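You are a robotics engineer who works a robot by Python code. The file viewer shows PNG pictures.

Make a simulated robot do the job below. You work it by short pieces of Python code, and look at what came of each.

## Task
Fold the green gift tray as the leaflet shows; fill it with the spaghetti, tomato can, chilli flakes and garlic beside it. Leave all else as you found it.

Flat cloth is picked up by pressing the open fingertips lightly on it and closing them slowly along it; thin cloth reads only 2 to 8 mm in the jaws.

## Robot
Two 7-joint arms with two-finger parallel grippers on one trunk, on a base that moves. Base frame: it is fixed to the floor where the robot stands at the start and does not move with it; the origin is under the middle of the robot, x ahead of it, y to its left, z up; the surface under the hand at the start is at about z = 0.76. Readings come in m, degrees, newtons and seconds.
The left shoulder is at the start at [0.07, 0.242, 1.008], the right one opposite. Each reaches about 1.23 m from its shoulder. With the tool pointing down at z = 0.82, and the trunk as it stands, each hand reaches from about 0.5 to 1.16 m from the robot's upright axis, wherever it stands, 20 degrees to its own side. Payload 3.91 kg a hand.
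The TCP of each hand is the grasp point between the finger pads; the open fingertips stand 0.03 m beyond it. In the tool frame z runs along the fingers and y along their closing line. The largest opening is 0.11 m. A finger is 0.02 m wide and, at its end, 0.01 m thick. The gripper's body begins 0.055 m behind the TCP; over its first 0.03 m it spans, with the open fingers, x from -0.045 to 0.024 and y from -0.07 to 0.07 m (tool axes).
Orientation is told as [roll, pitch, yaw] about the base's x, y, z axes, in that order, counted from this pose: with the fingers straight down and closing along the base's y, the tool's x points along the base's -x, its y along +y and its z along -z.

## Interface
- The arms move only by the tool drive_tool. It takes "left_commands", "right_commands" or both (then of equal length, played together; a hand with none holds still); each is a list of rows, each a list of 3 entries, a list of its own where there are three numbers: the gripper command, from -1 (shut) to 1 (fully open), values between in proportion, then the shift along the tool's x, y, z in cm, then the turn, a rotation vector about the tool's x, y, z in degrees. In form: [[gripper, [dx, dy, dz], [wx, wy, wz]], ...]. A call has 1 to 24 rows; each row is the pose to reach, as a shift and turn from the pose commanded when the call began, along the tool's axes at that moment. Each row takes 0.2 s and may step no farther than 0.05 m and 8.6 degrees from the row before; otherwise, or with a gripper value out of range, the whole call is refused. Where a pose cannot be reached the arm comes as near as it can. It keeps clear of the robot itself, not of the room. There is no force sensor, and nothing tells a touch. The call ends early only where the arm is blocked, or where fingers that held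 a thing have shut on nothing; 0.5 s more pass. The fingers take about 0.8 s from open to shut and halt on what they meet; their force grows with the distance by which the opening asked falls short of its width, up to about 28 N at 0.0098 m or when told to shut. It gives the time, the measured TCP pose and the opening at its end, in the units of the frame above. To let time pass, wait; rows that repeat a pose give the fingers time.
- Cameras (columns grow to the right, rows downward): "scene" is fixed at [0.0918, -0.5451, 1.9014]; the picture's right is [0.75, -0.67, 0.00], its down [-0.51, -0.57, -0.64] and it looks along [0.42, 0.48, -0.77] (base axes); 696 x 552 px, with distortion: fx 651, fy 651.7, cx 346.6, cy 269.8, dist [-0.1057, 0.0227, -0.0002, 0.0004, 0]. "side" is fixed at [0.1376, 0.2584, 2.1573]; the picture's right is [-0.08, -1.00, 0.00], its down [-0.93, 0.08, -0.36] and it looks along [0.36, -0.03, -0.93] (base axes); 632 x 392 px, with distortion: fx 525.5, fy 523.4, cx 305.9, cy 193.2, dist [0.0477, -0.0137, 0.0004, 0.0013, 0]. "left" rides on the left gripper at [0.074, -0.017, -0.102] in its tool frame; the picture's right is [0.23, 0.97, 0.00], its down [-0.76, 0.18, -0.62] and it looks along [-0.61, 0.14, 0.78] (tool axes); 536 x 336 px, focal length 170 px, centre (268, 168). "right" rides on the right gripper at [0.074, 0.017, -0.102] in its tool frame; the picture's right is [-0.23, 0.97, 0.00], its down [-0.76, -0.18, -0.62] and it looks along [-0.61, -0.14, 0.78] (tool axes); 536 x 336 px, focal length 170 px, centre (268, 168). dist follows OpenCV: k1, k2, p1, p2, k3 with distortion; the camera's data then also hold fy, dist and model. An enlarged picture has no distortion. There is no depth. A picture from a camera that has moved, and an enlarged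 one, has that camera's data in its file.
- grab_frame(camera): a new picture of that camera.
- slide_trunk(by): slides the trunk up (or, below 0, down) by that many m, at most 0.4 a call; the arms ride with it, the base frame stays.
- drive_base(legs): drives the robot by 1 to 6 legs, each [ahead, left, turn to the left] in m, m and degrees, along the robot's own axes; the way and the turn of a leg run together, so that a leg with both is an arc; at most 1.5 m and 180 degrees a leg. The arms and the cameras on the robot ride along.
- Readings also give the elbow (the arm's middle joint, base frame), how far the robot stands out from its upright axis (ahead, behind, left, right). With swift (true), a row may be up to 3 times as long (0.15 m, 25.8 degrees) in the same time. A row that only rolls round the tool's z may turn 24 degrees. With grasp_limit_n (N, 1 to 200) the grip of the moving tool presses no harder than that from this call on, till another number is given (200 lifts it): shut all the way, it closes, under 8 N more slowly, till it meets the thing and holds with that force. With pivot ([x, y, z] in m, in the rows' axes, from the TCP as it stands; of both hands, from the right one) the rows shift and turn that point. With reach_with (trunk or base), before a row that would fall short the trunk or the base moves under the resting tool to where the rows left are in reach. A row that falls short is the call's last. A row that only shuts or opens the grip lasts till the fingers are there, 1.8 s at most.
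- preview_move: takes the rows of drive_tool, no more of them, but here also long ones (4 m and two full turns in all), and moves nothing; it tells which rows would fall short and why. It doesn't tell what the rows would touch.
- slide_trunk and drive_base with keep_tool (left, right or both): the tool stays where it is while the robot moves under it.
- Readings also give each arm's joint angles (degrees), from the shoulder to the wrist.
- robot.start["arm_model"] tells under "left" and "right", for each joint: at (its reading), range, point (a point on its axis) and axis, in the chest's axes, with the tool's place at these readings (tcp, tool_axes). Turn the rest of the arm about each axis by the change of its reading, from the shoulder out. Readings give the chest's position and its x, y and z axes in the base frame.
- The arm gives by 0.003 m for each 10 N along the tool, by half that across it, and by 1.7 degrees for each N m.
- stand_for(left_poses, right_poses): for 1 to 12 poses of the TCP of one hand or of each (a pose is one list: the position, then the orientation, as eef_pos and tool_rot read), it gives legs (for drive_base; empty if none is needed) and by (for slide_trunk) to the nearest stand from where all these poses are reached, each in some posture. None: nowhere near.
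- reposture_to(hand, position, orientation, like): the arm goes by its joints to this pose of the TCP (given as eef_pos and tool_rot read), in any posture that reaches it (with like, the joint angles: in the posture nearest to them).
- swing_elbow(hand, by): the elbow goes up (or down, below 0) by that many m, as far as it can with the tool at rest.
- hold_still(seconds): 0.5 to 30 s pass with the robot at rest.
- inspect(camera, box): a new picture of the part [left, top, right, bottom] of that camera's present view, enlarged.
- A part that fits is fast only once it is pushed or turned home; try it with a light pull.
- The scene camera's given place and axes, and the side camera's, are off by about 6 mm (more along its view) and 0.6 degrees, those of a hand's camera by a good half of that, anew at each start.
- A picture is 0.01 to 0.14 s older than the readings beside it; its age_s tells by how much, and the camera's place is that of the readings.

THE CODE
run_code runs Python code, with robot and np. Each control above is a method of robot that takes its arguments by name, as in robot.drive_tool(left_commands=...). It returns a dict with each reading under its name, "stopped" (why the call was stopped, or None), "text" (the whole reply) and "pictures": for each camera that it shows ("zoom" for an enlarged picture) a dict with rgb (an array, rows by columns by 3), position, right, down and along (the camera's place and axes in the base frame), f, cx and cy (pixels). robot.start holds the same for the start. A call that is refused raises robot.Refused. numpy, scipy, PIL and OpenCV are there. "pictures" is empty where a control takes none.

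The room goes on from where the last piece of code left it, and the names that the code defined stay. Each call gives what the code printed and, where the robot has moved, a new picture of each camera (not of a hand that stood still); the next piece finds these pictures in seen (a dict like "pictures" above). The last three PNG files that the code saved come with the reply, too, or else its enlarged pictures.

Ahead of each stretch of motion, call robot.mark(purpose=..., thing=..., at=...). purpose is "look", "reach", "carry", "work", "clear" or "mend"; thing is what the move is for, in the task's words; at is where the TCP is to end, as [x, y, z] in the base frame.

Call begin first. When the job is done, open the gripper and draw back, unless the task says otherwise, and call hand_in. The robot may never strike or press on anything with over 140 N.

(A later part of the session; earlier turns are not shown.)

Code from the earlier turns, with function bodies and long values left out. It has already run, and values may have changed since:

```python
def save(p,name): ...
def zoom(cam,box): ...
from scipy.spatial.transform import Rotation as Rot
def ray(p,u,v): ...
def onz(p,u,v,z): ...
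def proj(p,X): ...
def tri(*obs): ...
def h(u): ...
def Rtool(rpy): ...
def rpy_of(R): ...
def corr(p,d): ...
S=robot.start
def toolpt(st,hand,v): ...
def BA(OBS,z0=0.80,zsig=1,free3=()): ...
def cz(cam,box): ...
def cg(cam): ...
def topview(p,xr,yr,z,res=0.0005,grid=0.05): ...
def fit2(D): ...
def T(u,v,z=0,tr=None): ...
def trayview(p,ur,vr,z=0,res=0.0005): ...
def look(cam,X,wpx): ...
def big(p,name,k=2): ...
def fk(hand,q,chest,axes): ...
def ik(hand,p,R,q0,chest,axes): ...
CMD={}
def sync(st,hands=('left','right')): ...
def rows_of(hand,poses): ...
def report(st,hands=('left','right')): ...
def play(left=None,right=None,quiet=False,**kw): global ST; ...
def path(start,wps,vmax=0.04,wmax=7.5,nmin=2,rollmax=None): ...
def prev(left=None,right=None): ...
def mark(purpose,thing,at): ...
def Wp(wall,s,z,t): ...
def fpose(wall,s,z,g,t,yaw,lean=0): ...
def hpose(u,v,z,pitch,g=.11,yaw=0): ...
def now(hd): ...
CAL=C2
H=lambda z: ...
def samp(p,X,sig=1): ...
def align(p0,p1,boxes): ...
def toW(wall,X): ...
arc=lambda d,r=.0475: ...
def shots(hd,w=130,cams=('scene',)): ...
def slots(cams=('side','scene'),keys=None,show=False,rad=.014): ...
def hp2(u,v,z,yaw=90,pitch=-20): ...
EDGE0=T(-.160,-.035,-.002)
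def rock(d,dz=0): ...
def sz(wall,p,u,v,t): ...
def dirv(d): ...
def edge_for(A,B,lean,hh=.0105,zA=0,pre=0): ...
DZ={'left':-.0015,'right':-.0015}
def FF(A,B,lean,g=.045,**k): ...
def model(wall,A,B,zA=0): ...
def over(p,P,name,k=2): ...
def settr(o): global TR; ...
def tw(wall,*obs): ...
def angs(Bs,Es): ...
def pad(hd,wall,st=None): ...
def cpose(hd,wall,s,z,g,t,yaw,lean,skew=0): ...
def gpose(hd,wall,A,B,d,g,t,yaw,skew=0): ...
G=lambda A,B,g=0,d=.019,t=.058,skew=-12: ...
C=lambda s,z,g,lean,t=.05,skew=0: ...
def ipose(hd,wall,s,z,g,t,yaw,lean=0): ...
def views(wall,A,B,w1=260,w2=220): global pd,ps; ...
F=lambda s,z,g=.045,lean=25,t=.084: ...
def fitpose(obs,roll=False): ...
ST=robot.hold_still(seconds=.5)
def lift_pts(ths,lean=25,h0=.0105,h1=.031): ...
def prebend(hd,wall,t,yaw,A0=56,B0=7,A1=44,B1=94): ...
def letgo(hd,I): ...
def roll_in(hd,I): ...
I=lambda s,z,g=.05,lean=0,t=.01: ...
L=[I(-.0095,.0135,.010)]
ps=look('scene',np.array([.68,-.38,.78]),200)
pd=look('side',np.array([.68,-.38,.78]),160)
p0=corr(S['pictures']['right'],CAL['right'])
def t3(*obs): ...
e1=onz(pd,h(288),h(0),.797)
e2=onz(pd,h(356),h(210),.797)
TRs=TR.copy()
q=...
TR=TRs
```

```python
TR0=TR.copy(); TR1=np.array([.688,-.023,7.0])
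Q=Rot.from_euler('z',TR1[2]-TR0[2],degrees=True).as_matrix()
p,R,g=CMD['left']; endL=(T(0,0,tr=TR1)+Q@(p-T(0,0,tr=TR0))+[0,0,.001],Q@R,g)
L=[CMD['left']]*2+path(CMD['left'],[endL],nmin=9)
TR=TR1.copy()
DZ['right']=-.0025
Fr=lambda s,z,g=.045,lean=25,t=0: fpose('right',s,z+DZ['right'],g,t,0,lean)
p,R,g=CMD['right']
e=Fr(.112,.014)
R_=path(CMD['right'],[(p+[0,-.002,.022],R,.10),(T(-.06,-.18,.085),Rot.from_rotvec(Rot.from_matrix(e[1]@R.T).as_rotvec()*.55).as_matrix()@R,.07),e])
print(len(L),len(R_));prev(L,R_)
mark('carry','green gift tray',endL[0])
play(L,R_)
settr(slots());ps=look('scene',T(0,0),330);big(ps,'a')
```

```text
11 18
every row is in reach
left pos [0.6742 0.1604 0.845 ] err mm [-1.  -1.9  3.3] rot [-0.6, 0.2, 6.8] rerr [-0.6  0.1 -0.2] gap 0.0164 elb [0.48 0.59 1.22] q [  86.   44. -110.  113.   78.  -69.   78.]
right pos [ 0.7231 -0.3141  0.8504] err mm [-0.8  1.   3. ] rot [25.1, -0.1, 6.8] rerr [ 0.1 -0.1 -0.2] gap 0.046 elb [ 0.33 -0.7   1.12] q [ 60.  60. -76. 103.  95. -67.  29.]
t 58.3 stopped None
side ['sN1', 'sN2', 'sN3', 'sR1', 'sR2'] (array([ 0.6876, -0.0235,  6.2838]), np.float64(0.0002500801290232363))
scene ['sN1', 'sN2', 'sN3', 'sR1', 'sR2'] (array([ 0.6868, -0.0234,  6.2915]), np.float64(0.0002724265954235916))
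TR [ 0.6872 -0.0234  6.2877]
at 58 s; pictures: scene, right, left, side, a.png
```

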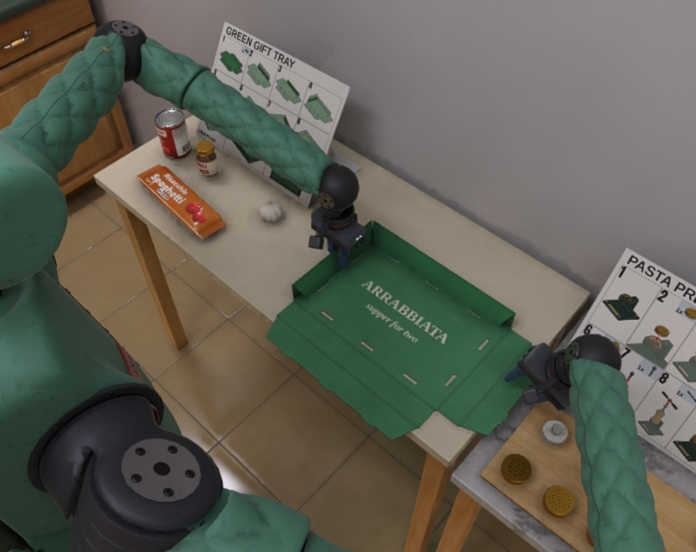

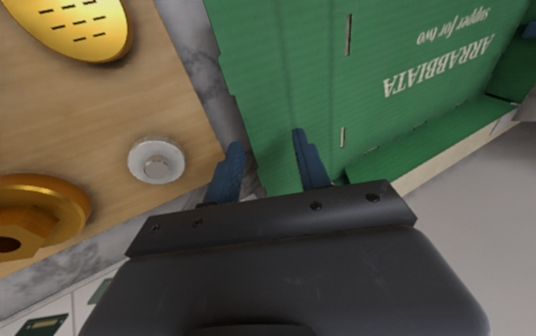

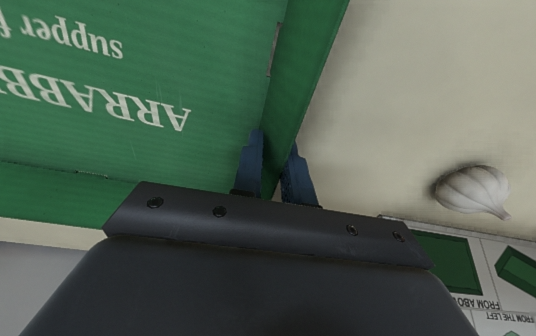

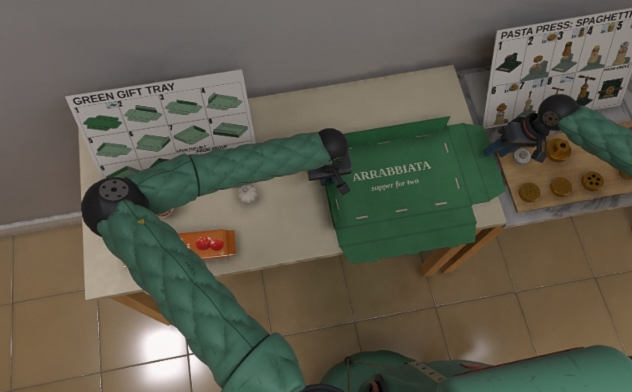

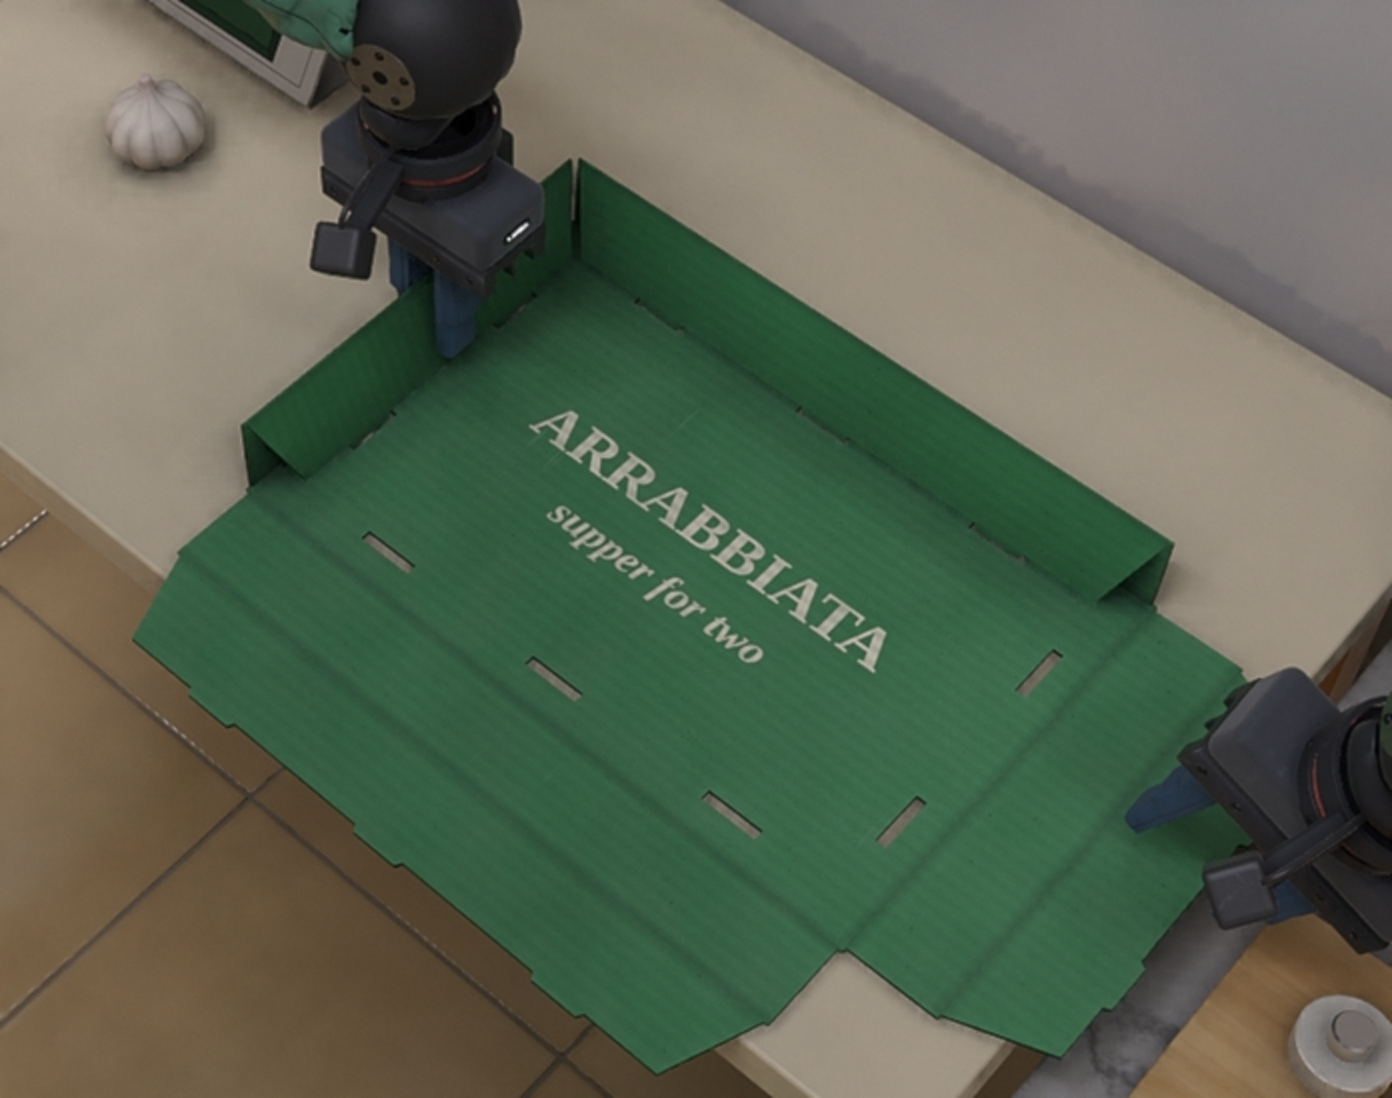

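```python
I=lambda s,z,g=.05,lean=0,t=.01: ipose('left','left',s,z,g,t,0,lean)
HL=lambda z: hpose(.018,.065,z,-20,yaw=-90)
e=HL(.004);R=CMD['left'][1]
mid=(T(.012,.115,.098),Rot.from_rotvec(Rot.from_matrix(e[1]@R.T).as_rotvec()*.45).as_matrix()@R,.075)
L=[I(-.024,.015,.034)]
L+=path(L[0],[I(-.031,.060,.045),mid,e])+[HL(-.002),HL(-.005)]
R_=[CMD['right']]*(len(L)-5)+[Fr(.111,.010),Fr(.110,.002),Fr(.108,-.007),Fr(.105,-.012),Fr(.102,-.013)]
prev(L,R_);print(len(L))
mark('reach','green gift tray',L[-1][0])
play(L,R_)
settr(slots());pad('right','right');ps=look('scene',T(0,0),330);big(ps,'a');big(cg('left'),'b');big(cg('right'),'c')
```

```text
every row is in reach
22
left pos [0.6972 0.0429 0.8358] err mm [-0.6 -1.6 10.2] rot [0.1, -20.1, -83.6] rerr [-0.1 -0.1  0.1] gap 0.1102 elb [0.51 0.54 1.2 ] q [  84.   38. -109.  108.   81.  -50.  -12.]
right pos [ 0.7157 -0.3058  0.8236] err mm [-2.6  0.2  3.2] rot [25.2, -0.1, 6.4] rerr [ 0.2 -0.1  0.1] gap 0.046 elb [ 0.34 -0.69  1.11] q [ 59.  60. -78. 102.  94. -65.  30.]
t 63.1 stopped None
side ['sN1', 'sN2', 'sN3', 'sR1', 'sR2'] (array([ 0.6886, -0.0254,  6.1835]), np.float64(0.000375235624123782))
scene ['sN1', 'sN2', 'sN3', 'sR1', 'sR2'] (array([ 0.6879, -0.0252,  6.1885]), np.float64(0.0002770901502033851))
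TR [ 0.6882 -0.0253  6.186 ]
pad edges [array([ 0.0584,  0.0072, -0.0031]), array([ 0.1001, -0.0124, -0.0029])]
at 63 s; pictures: scene, right, left, side, a.png, b.png, c.png
```

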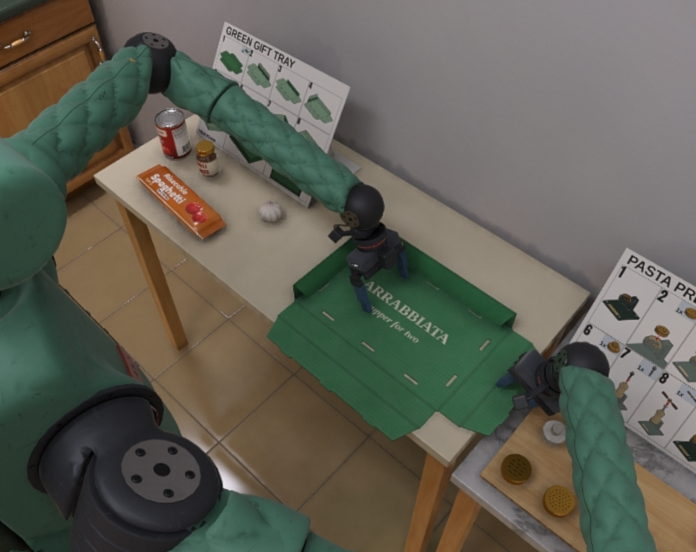

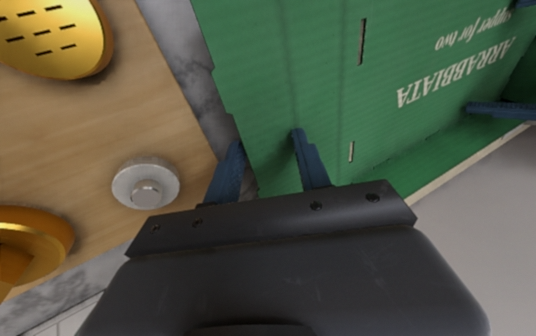

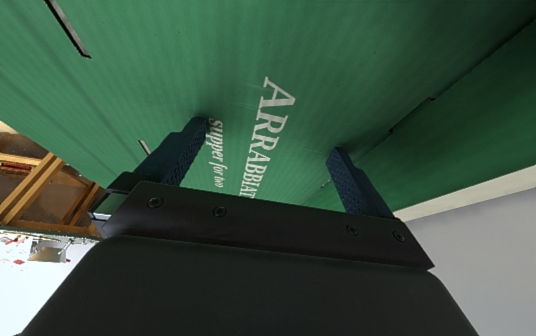

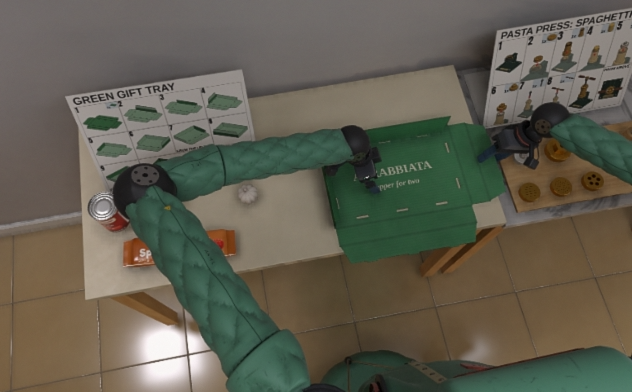

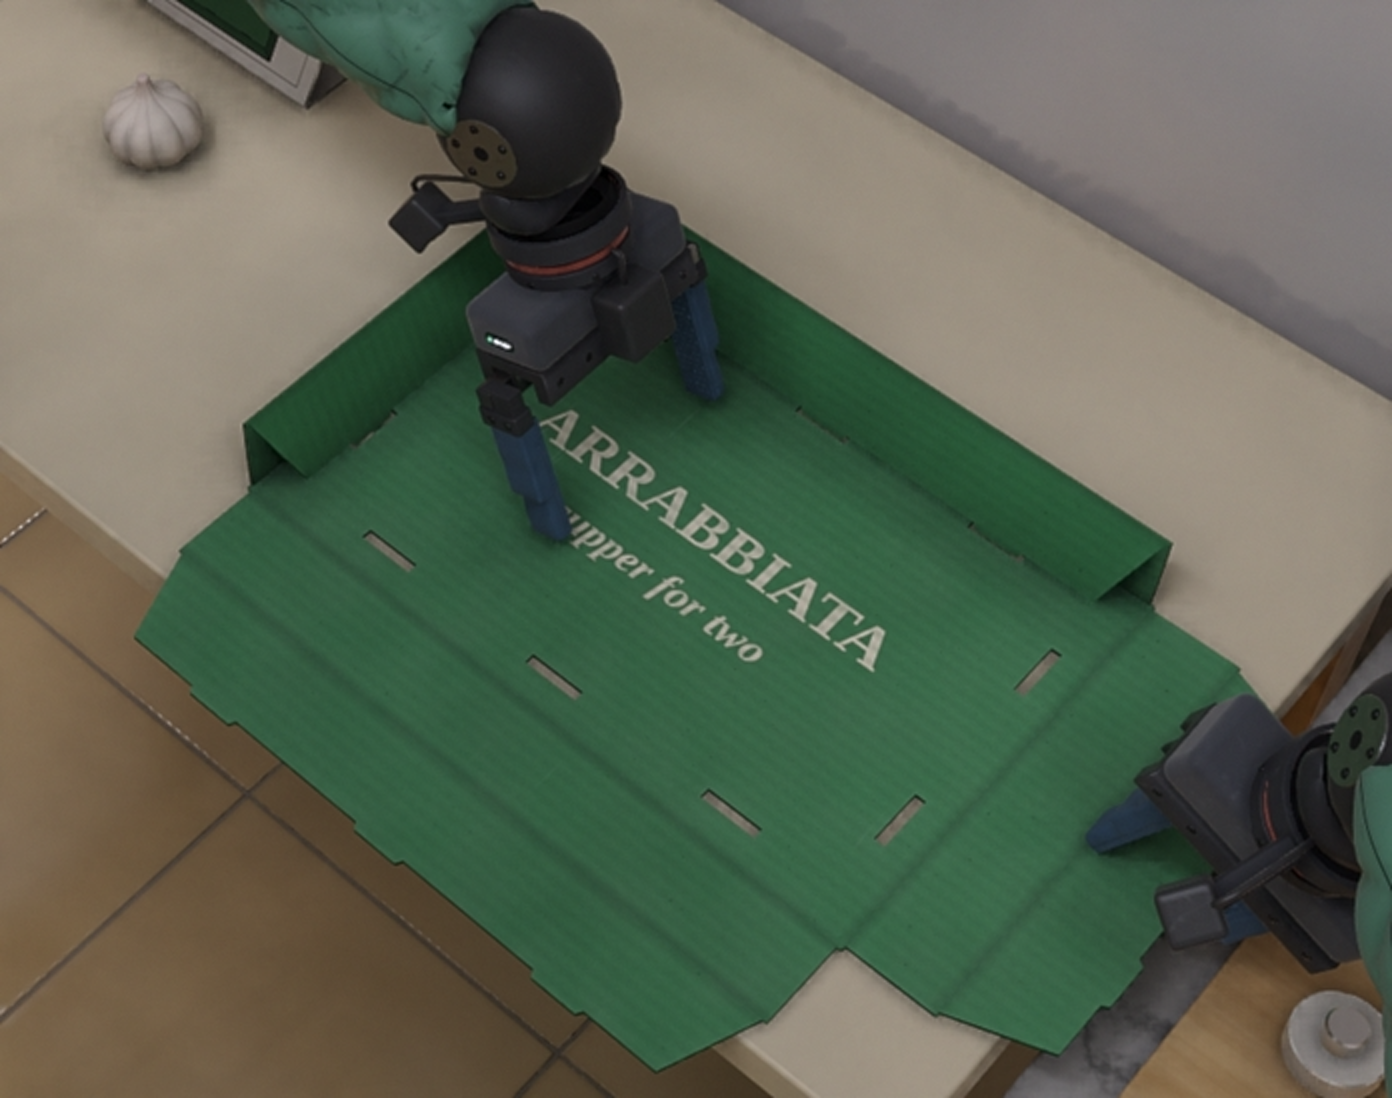

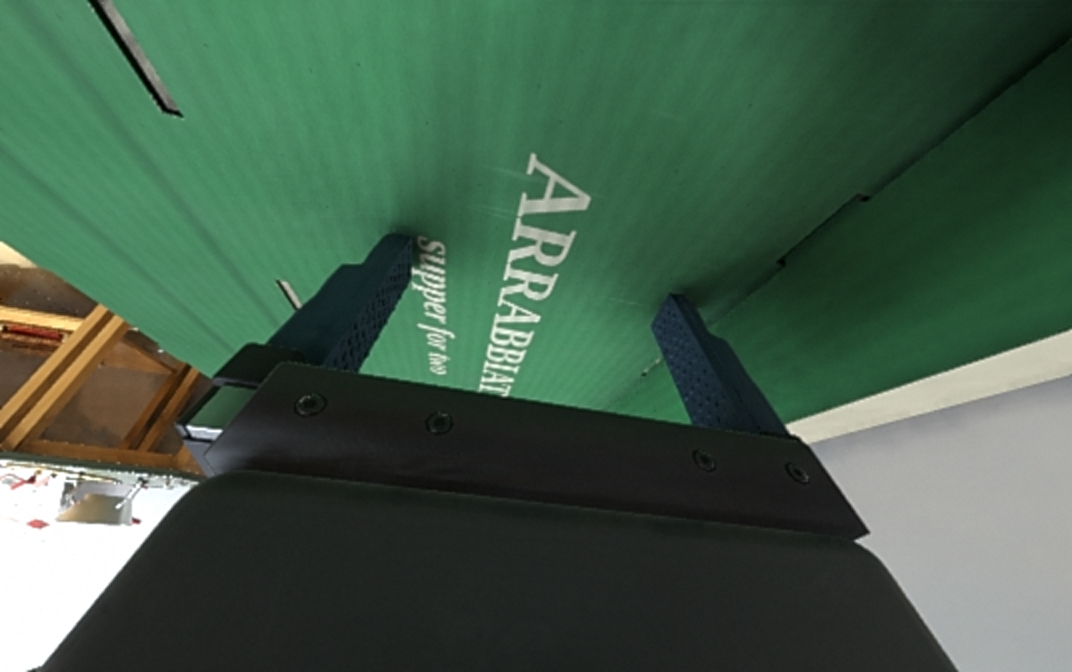

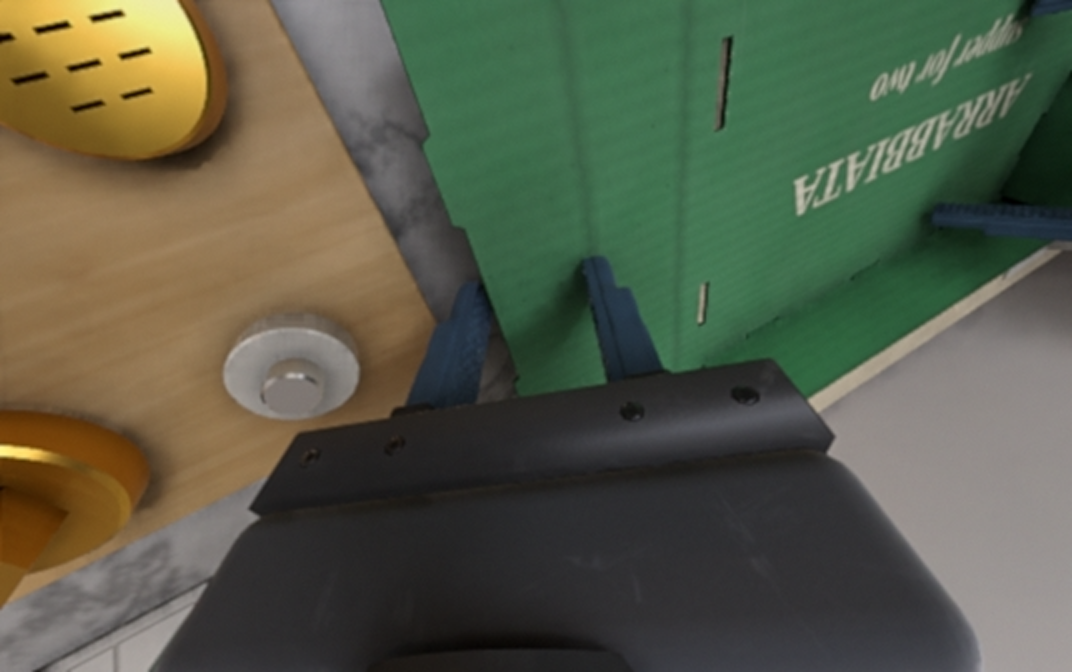

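```python
DZ['right']=-.003
R_=[Fr(s-.0005,z) for s,z in lift_pts([1,7,15,24,34,44,52,57])]
mark('work','green gift tray',R_[-1][0]);play(None,R_)
settr(slots());views('right',53,7,200,180);pad('right','right');big(cg('right'),'c')
```

```text
right pos [ 0.7115 -0.2498  0.8907] err mm [-0.9 -1.3  2.8] rot [24.7, -0.1, 6.2] rerr [-0.3 -0.1  0. ] gap 0.045 elb [ 0.36 -0.68  1.12] q [ 63.  58. -76. 108.  92. -69.  39.]
t 65.1 stopped None
side ['sN1', 'sN2', 'sN3', 'sR1', 'sR2'] (array([ 0.6885, -0.0242,  6.237 ]), np.float64(0.0005087565766319635))
scene ['sN1', 'sN2', 'sN3', 'sR2'] (array([ 0.6877, -0.0241,  6.2347]), np.float64(0.00010789638523939216))
TR [ 0.6881 -0.0241  6.2358]
pad edges [array([ 0.0029,  0.0733, -0.0011]), array([ 0.0437,  0.0545, -0.0011])]
at 65 s; pictures: scene, right, side, a.png, b.png, c.png
```

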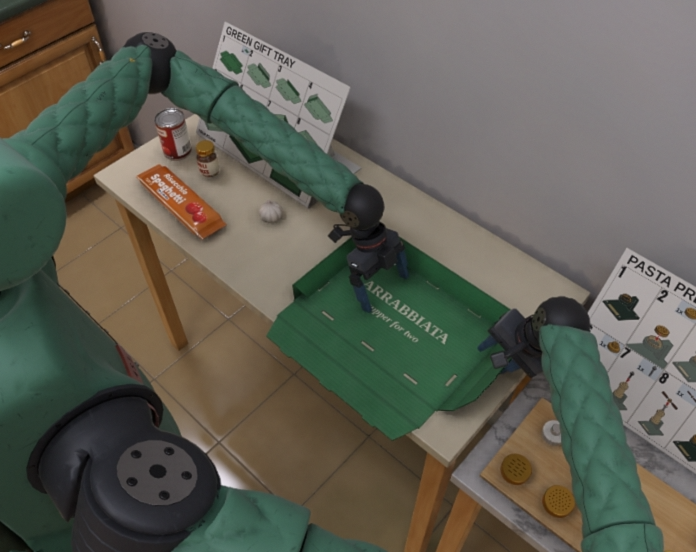

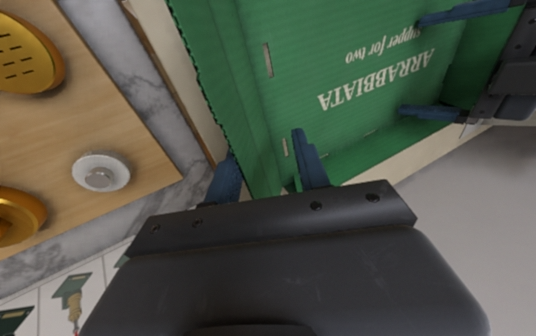

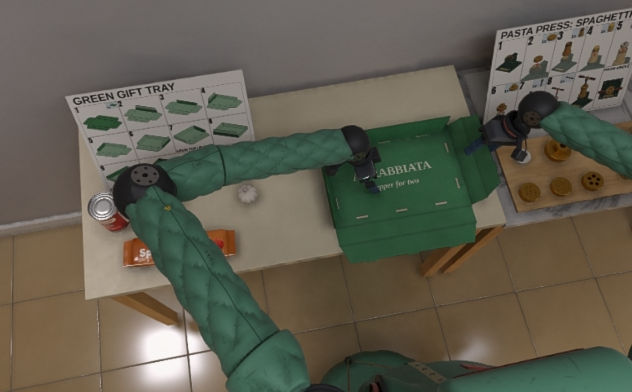

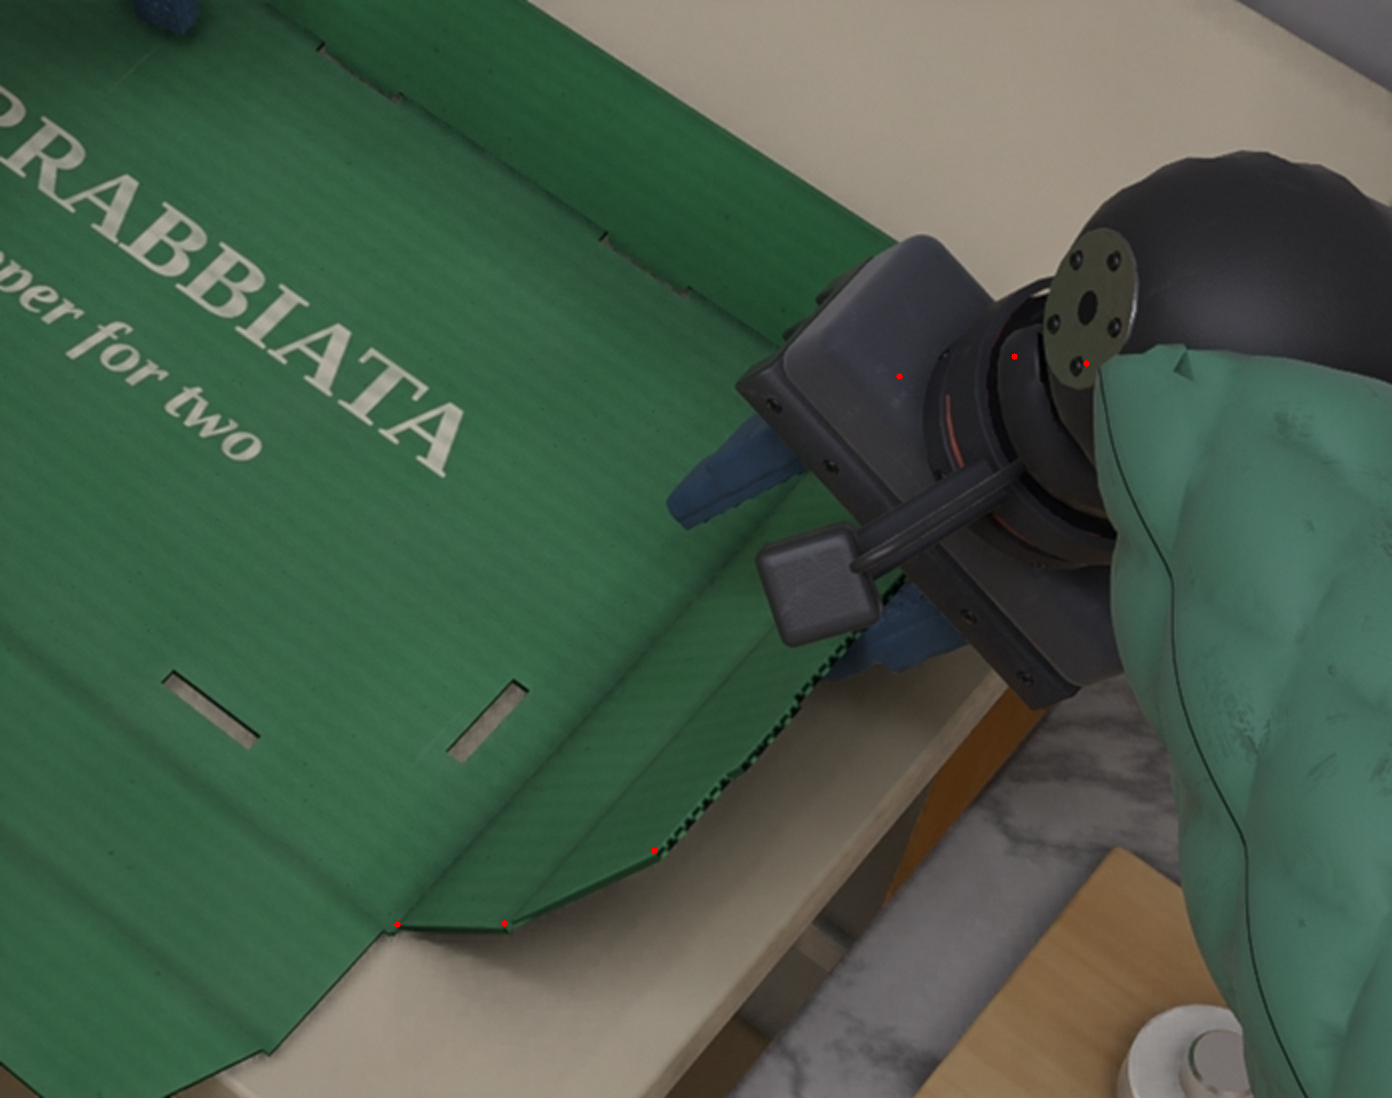

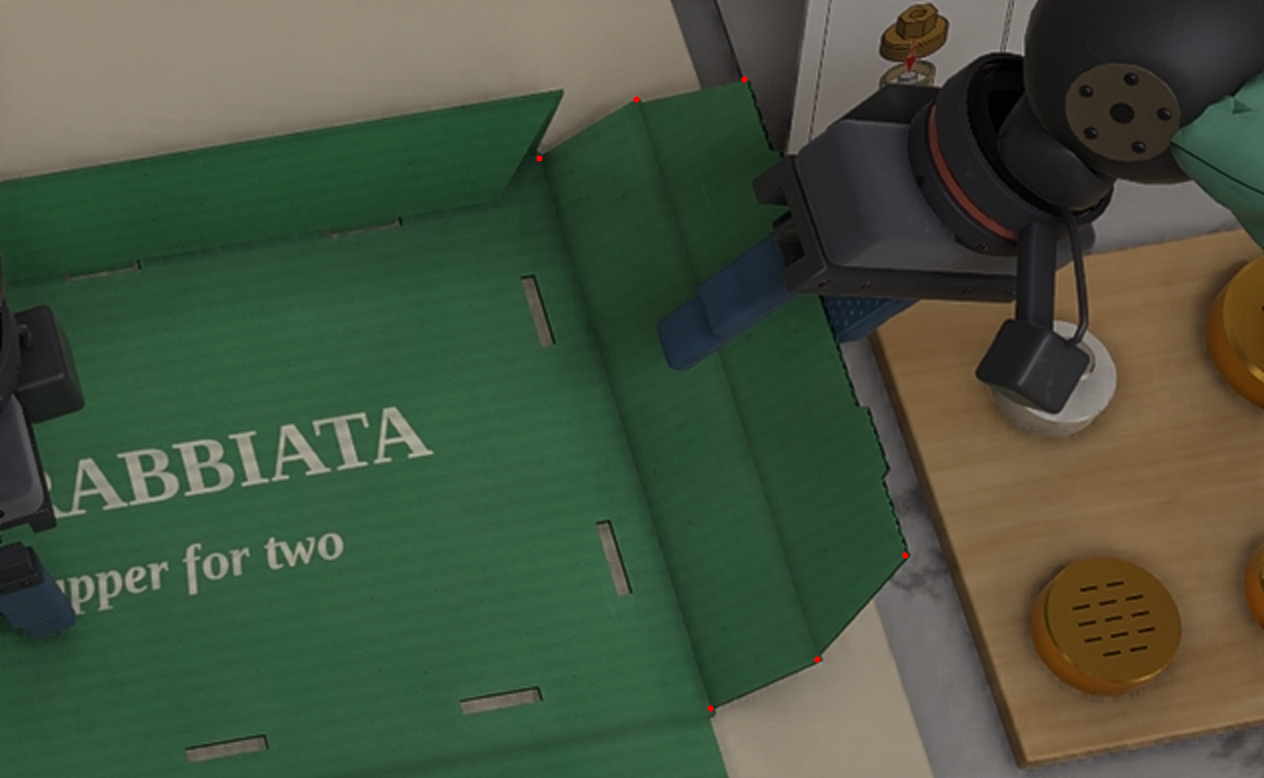

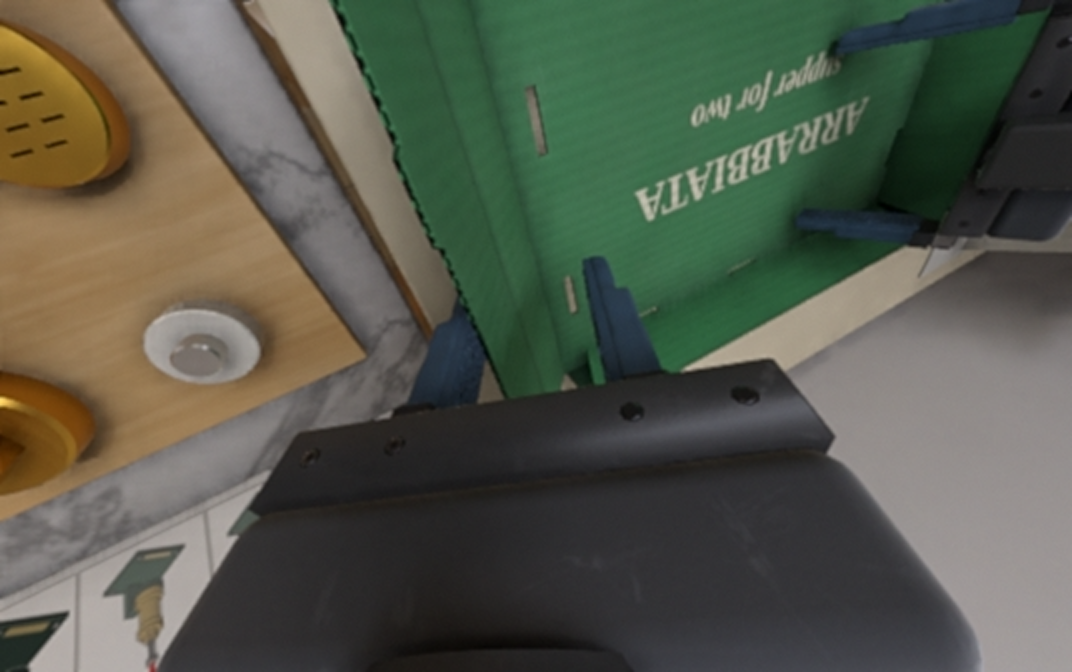

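```python
def letgo(st,I):
    p,R,_=st
    L=[(p+R@[0,0,-.001],R,.02)]
    return L+path(L[-1],[I(.022,.060,.035,-33),I(.049,.086,.048,-17)])
I=lambda s,z,g=.05,lean=0,t=0: ipose('right','right',s,z,g,t,0,lean)
R_=prebend('right','right',0,0,A1=39,B1=91);R_+=letgo(R_[-1],I);prev(None,R_);print(len(R_))
mark('work','green gift tray',R_[-1][0]);play(None,R_)
settr(slots());views('right',26,43,200,180)
```

```text
every row is in reach
19
right pos [ 0.7141 -0.2747  0.9202] err mm [-1.5  1.1  2.3] rot [-17.1, -0.2, 6.3] rerr [-0.1 -0.2  0.1] gap 0.0477 elb [ 0.44 -0.64  1.22] q [  85.   50. -101.  112.   72.  -92.   57.]
t 69.7 stopped None
side ['sN1', 'sN2', 'sN3', 'sR1', 'sR2'] (array([ 0.6887, -0.0263,  6.1522]), np.float64(0.00037018448261161296))
scene ['sN1', 'sN2', 'sN3', 'sR1', 'sR2'] (array([ 0.688 , -0.0262,  6.2017]), np.float64(0.0002838647618119694))
TR [ 0.6883 -0.0262  6.177 ]
at 70 s; pictures: scene, right, side, a.png, b.png
```

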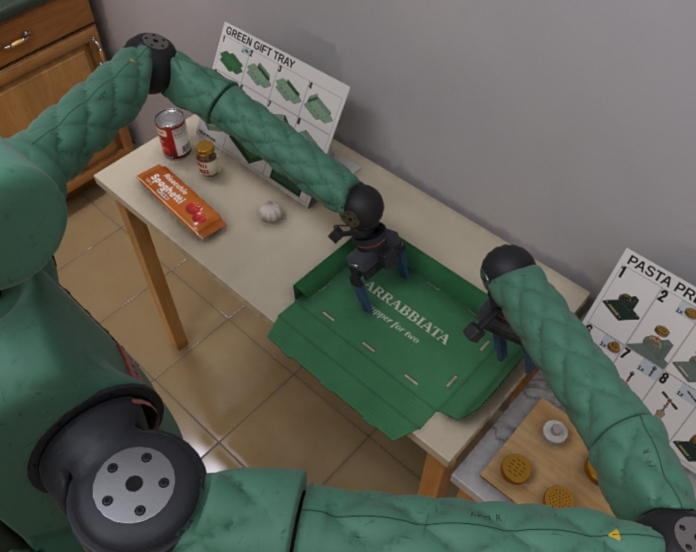

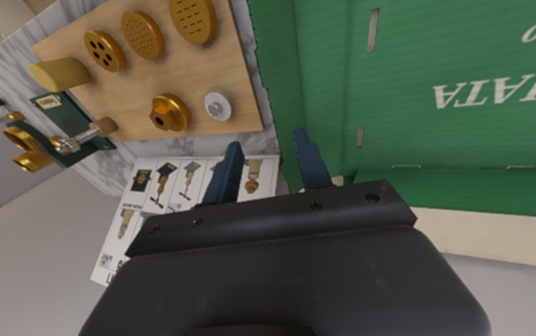

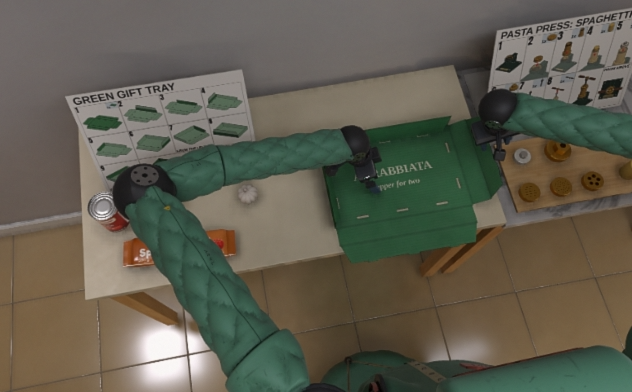

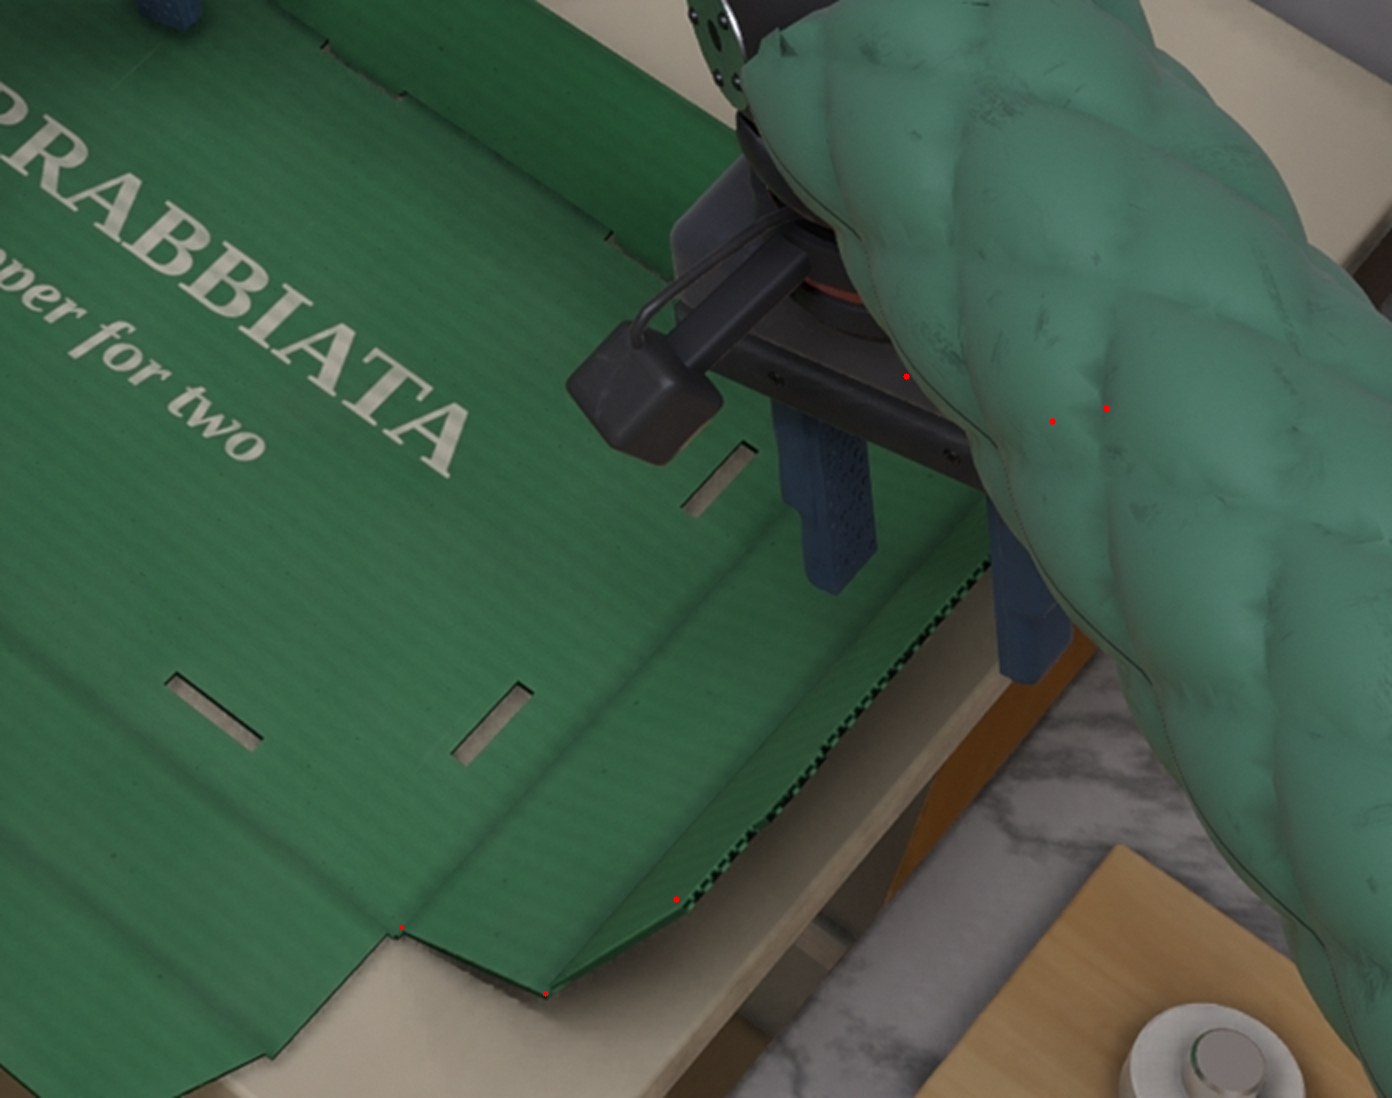

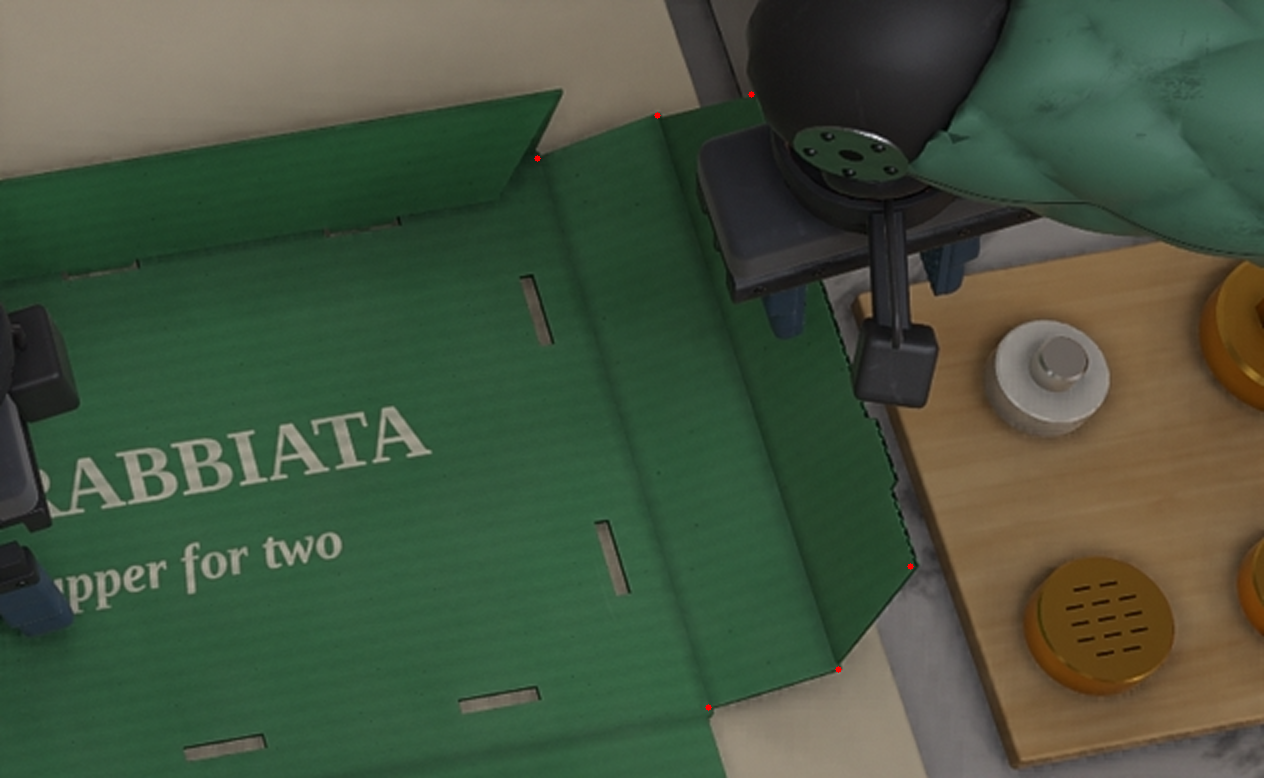

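```python
def roll_in(hd,I):
    return path(CMD[hd],[I(.079,.081,lean=-7),I(.082,.066,lean=-2),I(.076,.057)],vmax=.03)+[I(.062,.061),I(.046,.065),I(.031,.067),I(.017,.066),I(.004,.063),I(-.007,.057),I(-.015,.049),I(-.021,.040,.048),I(-.025,.032,.042),I(-.026,.025,.036),I(-.0235,.019,.031),I(-.020,.015,.027),I(-.0155,.014,.022),I(-.0125,.013,.016),I(-.0115,.012,.010)]
R_=roll_in('right',I)
mark('work','green gift tray',R_[-1][0]);play(None,R_)
settr(slots());views('right',90,158,160,140);pad('right','right');big(cg('right'),'c')
```

```text
right pos [ 0.7075 -0.2086  0.8464] err mm [-0.6  0.1  8.2] rot [1.2, -0.3, 6.2] rerr [ 1.2 -0.2  0. ] gap 0.0179 elb [ 0.44 -0.62  1.17] q [ 77.  49. -98. 109.  76. -75.  56.]
t 73.7 stopped None
side ['sN1', 'sN2', 'sN3'] (array([ 0.6886, -0.0261,  6.1896]), np.float64(0.00031491379831935506))
scene ['sN1', 'sN2', 'sN3'] (array([ 0.688 , -0.0263,  6.174 ]), np.float64(7.848479992839108e-05))
TR [ 0.6883 -0.0262  6.1818]
pad edges [array([-0.0161,  0.017 ,  0.0001]), array([0.0018, 0.0166, 0.0001])]
at 74 s; pictures: scene, right, side, a.png, b.png, c.png
```

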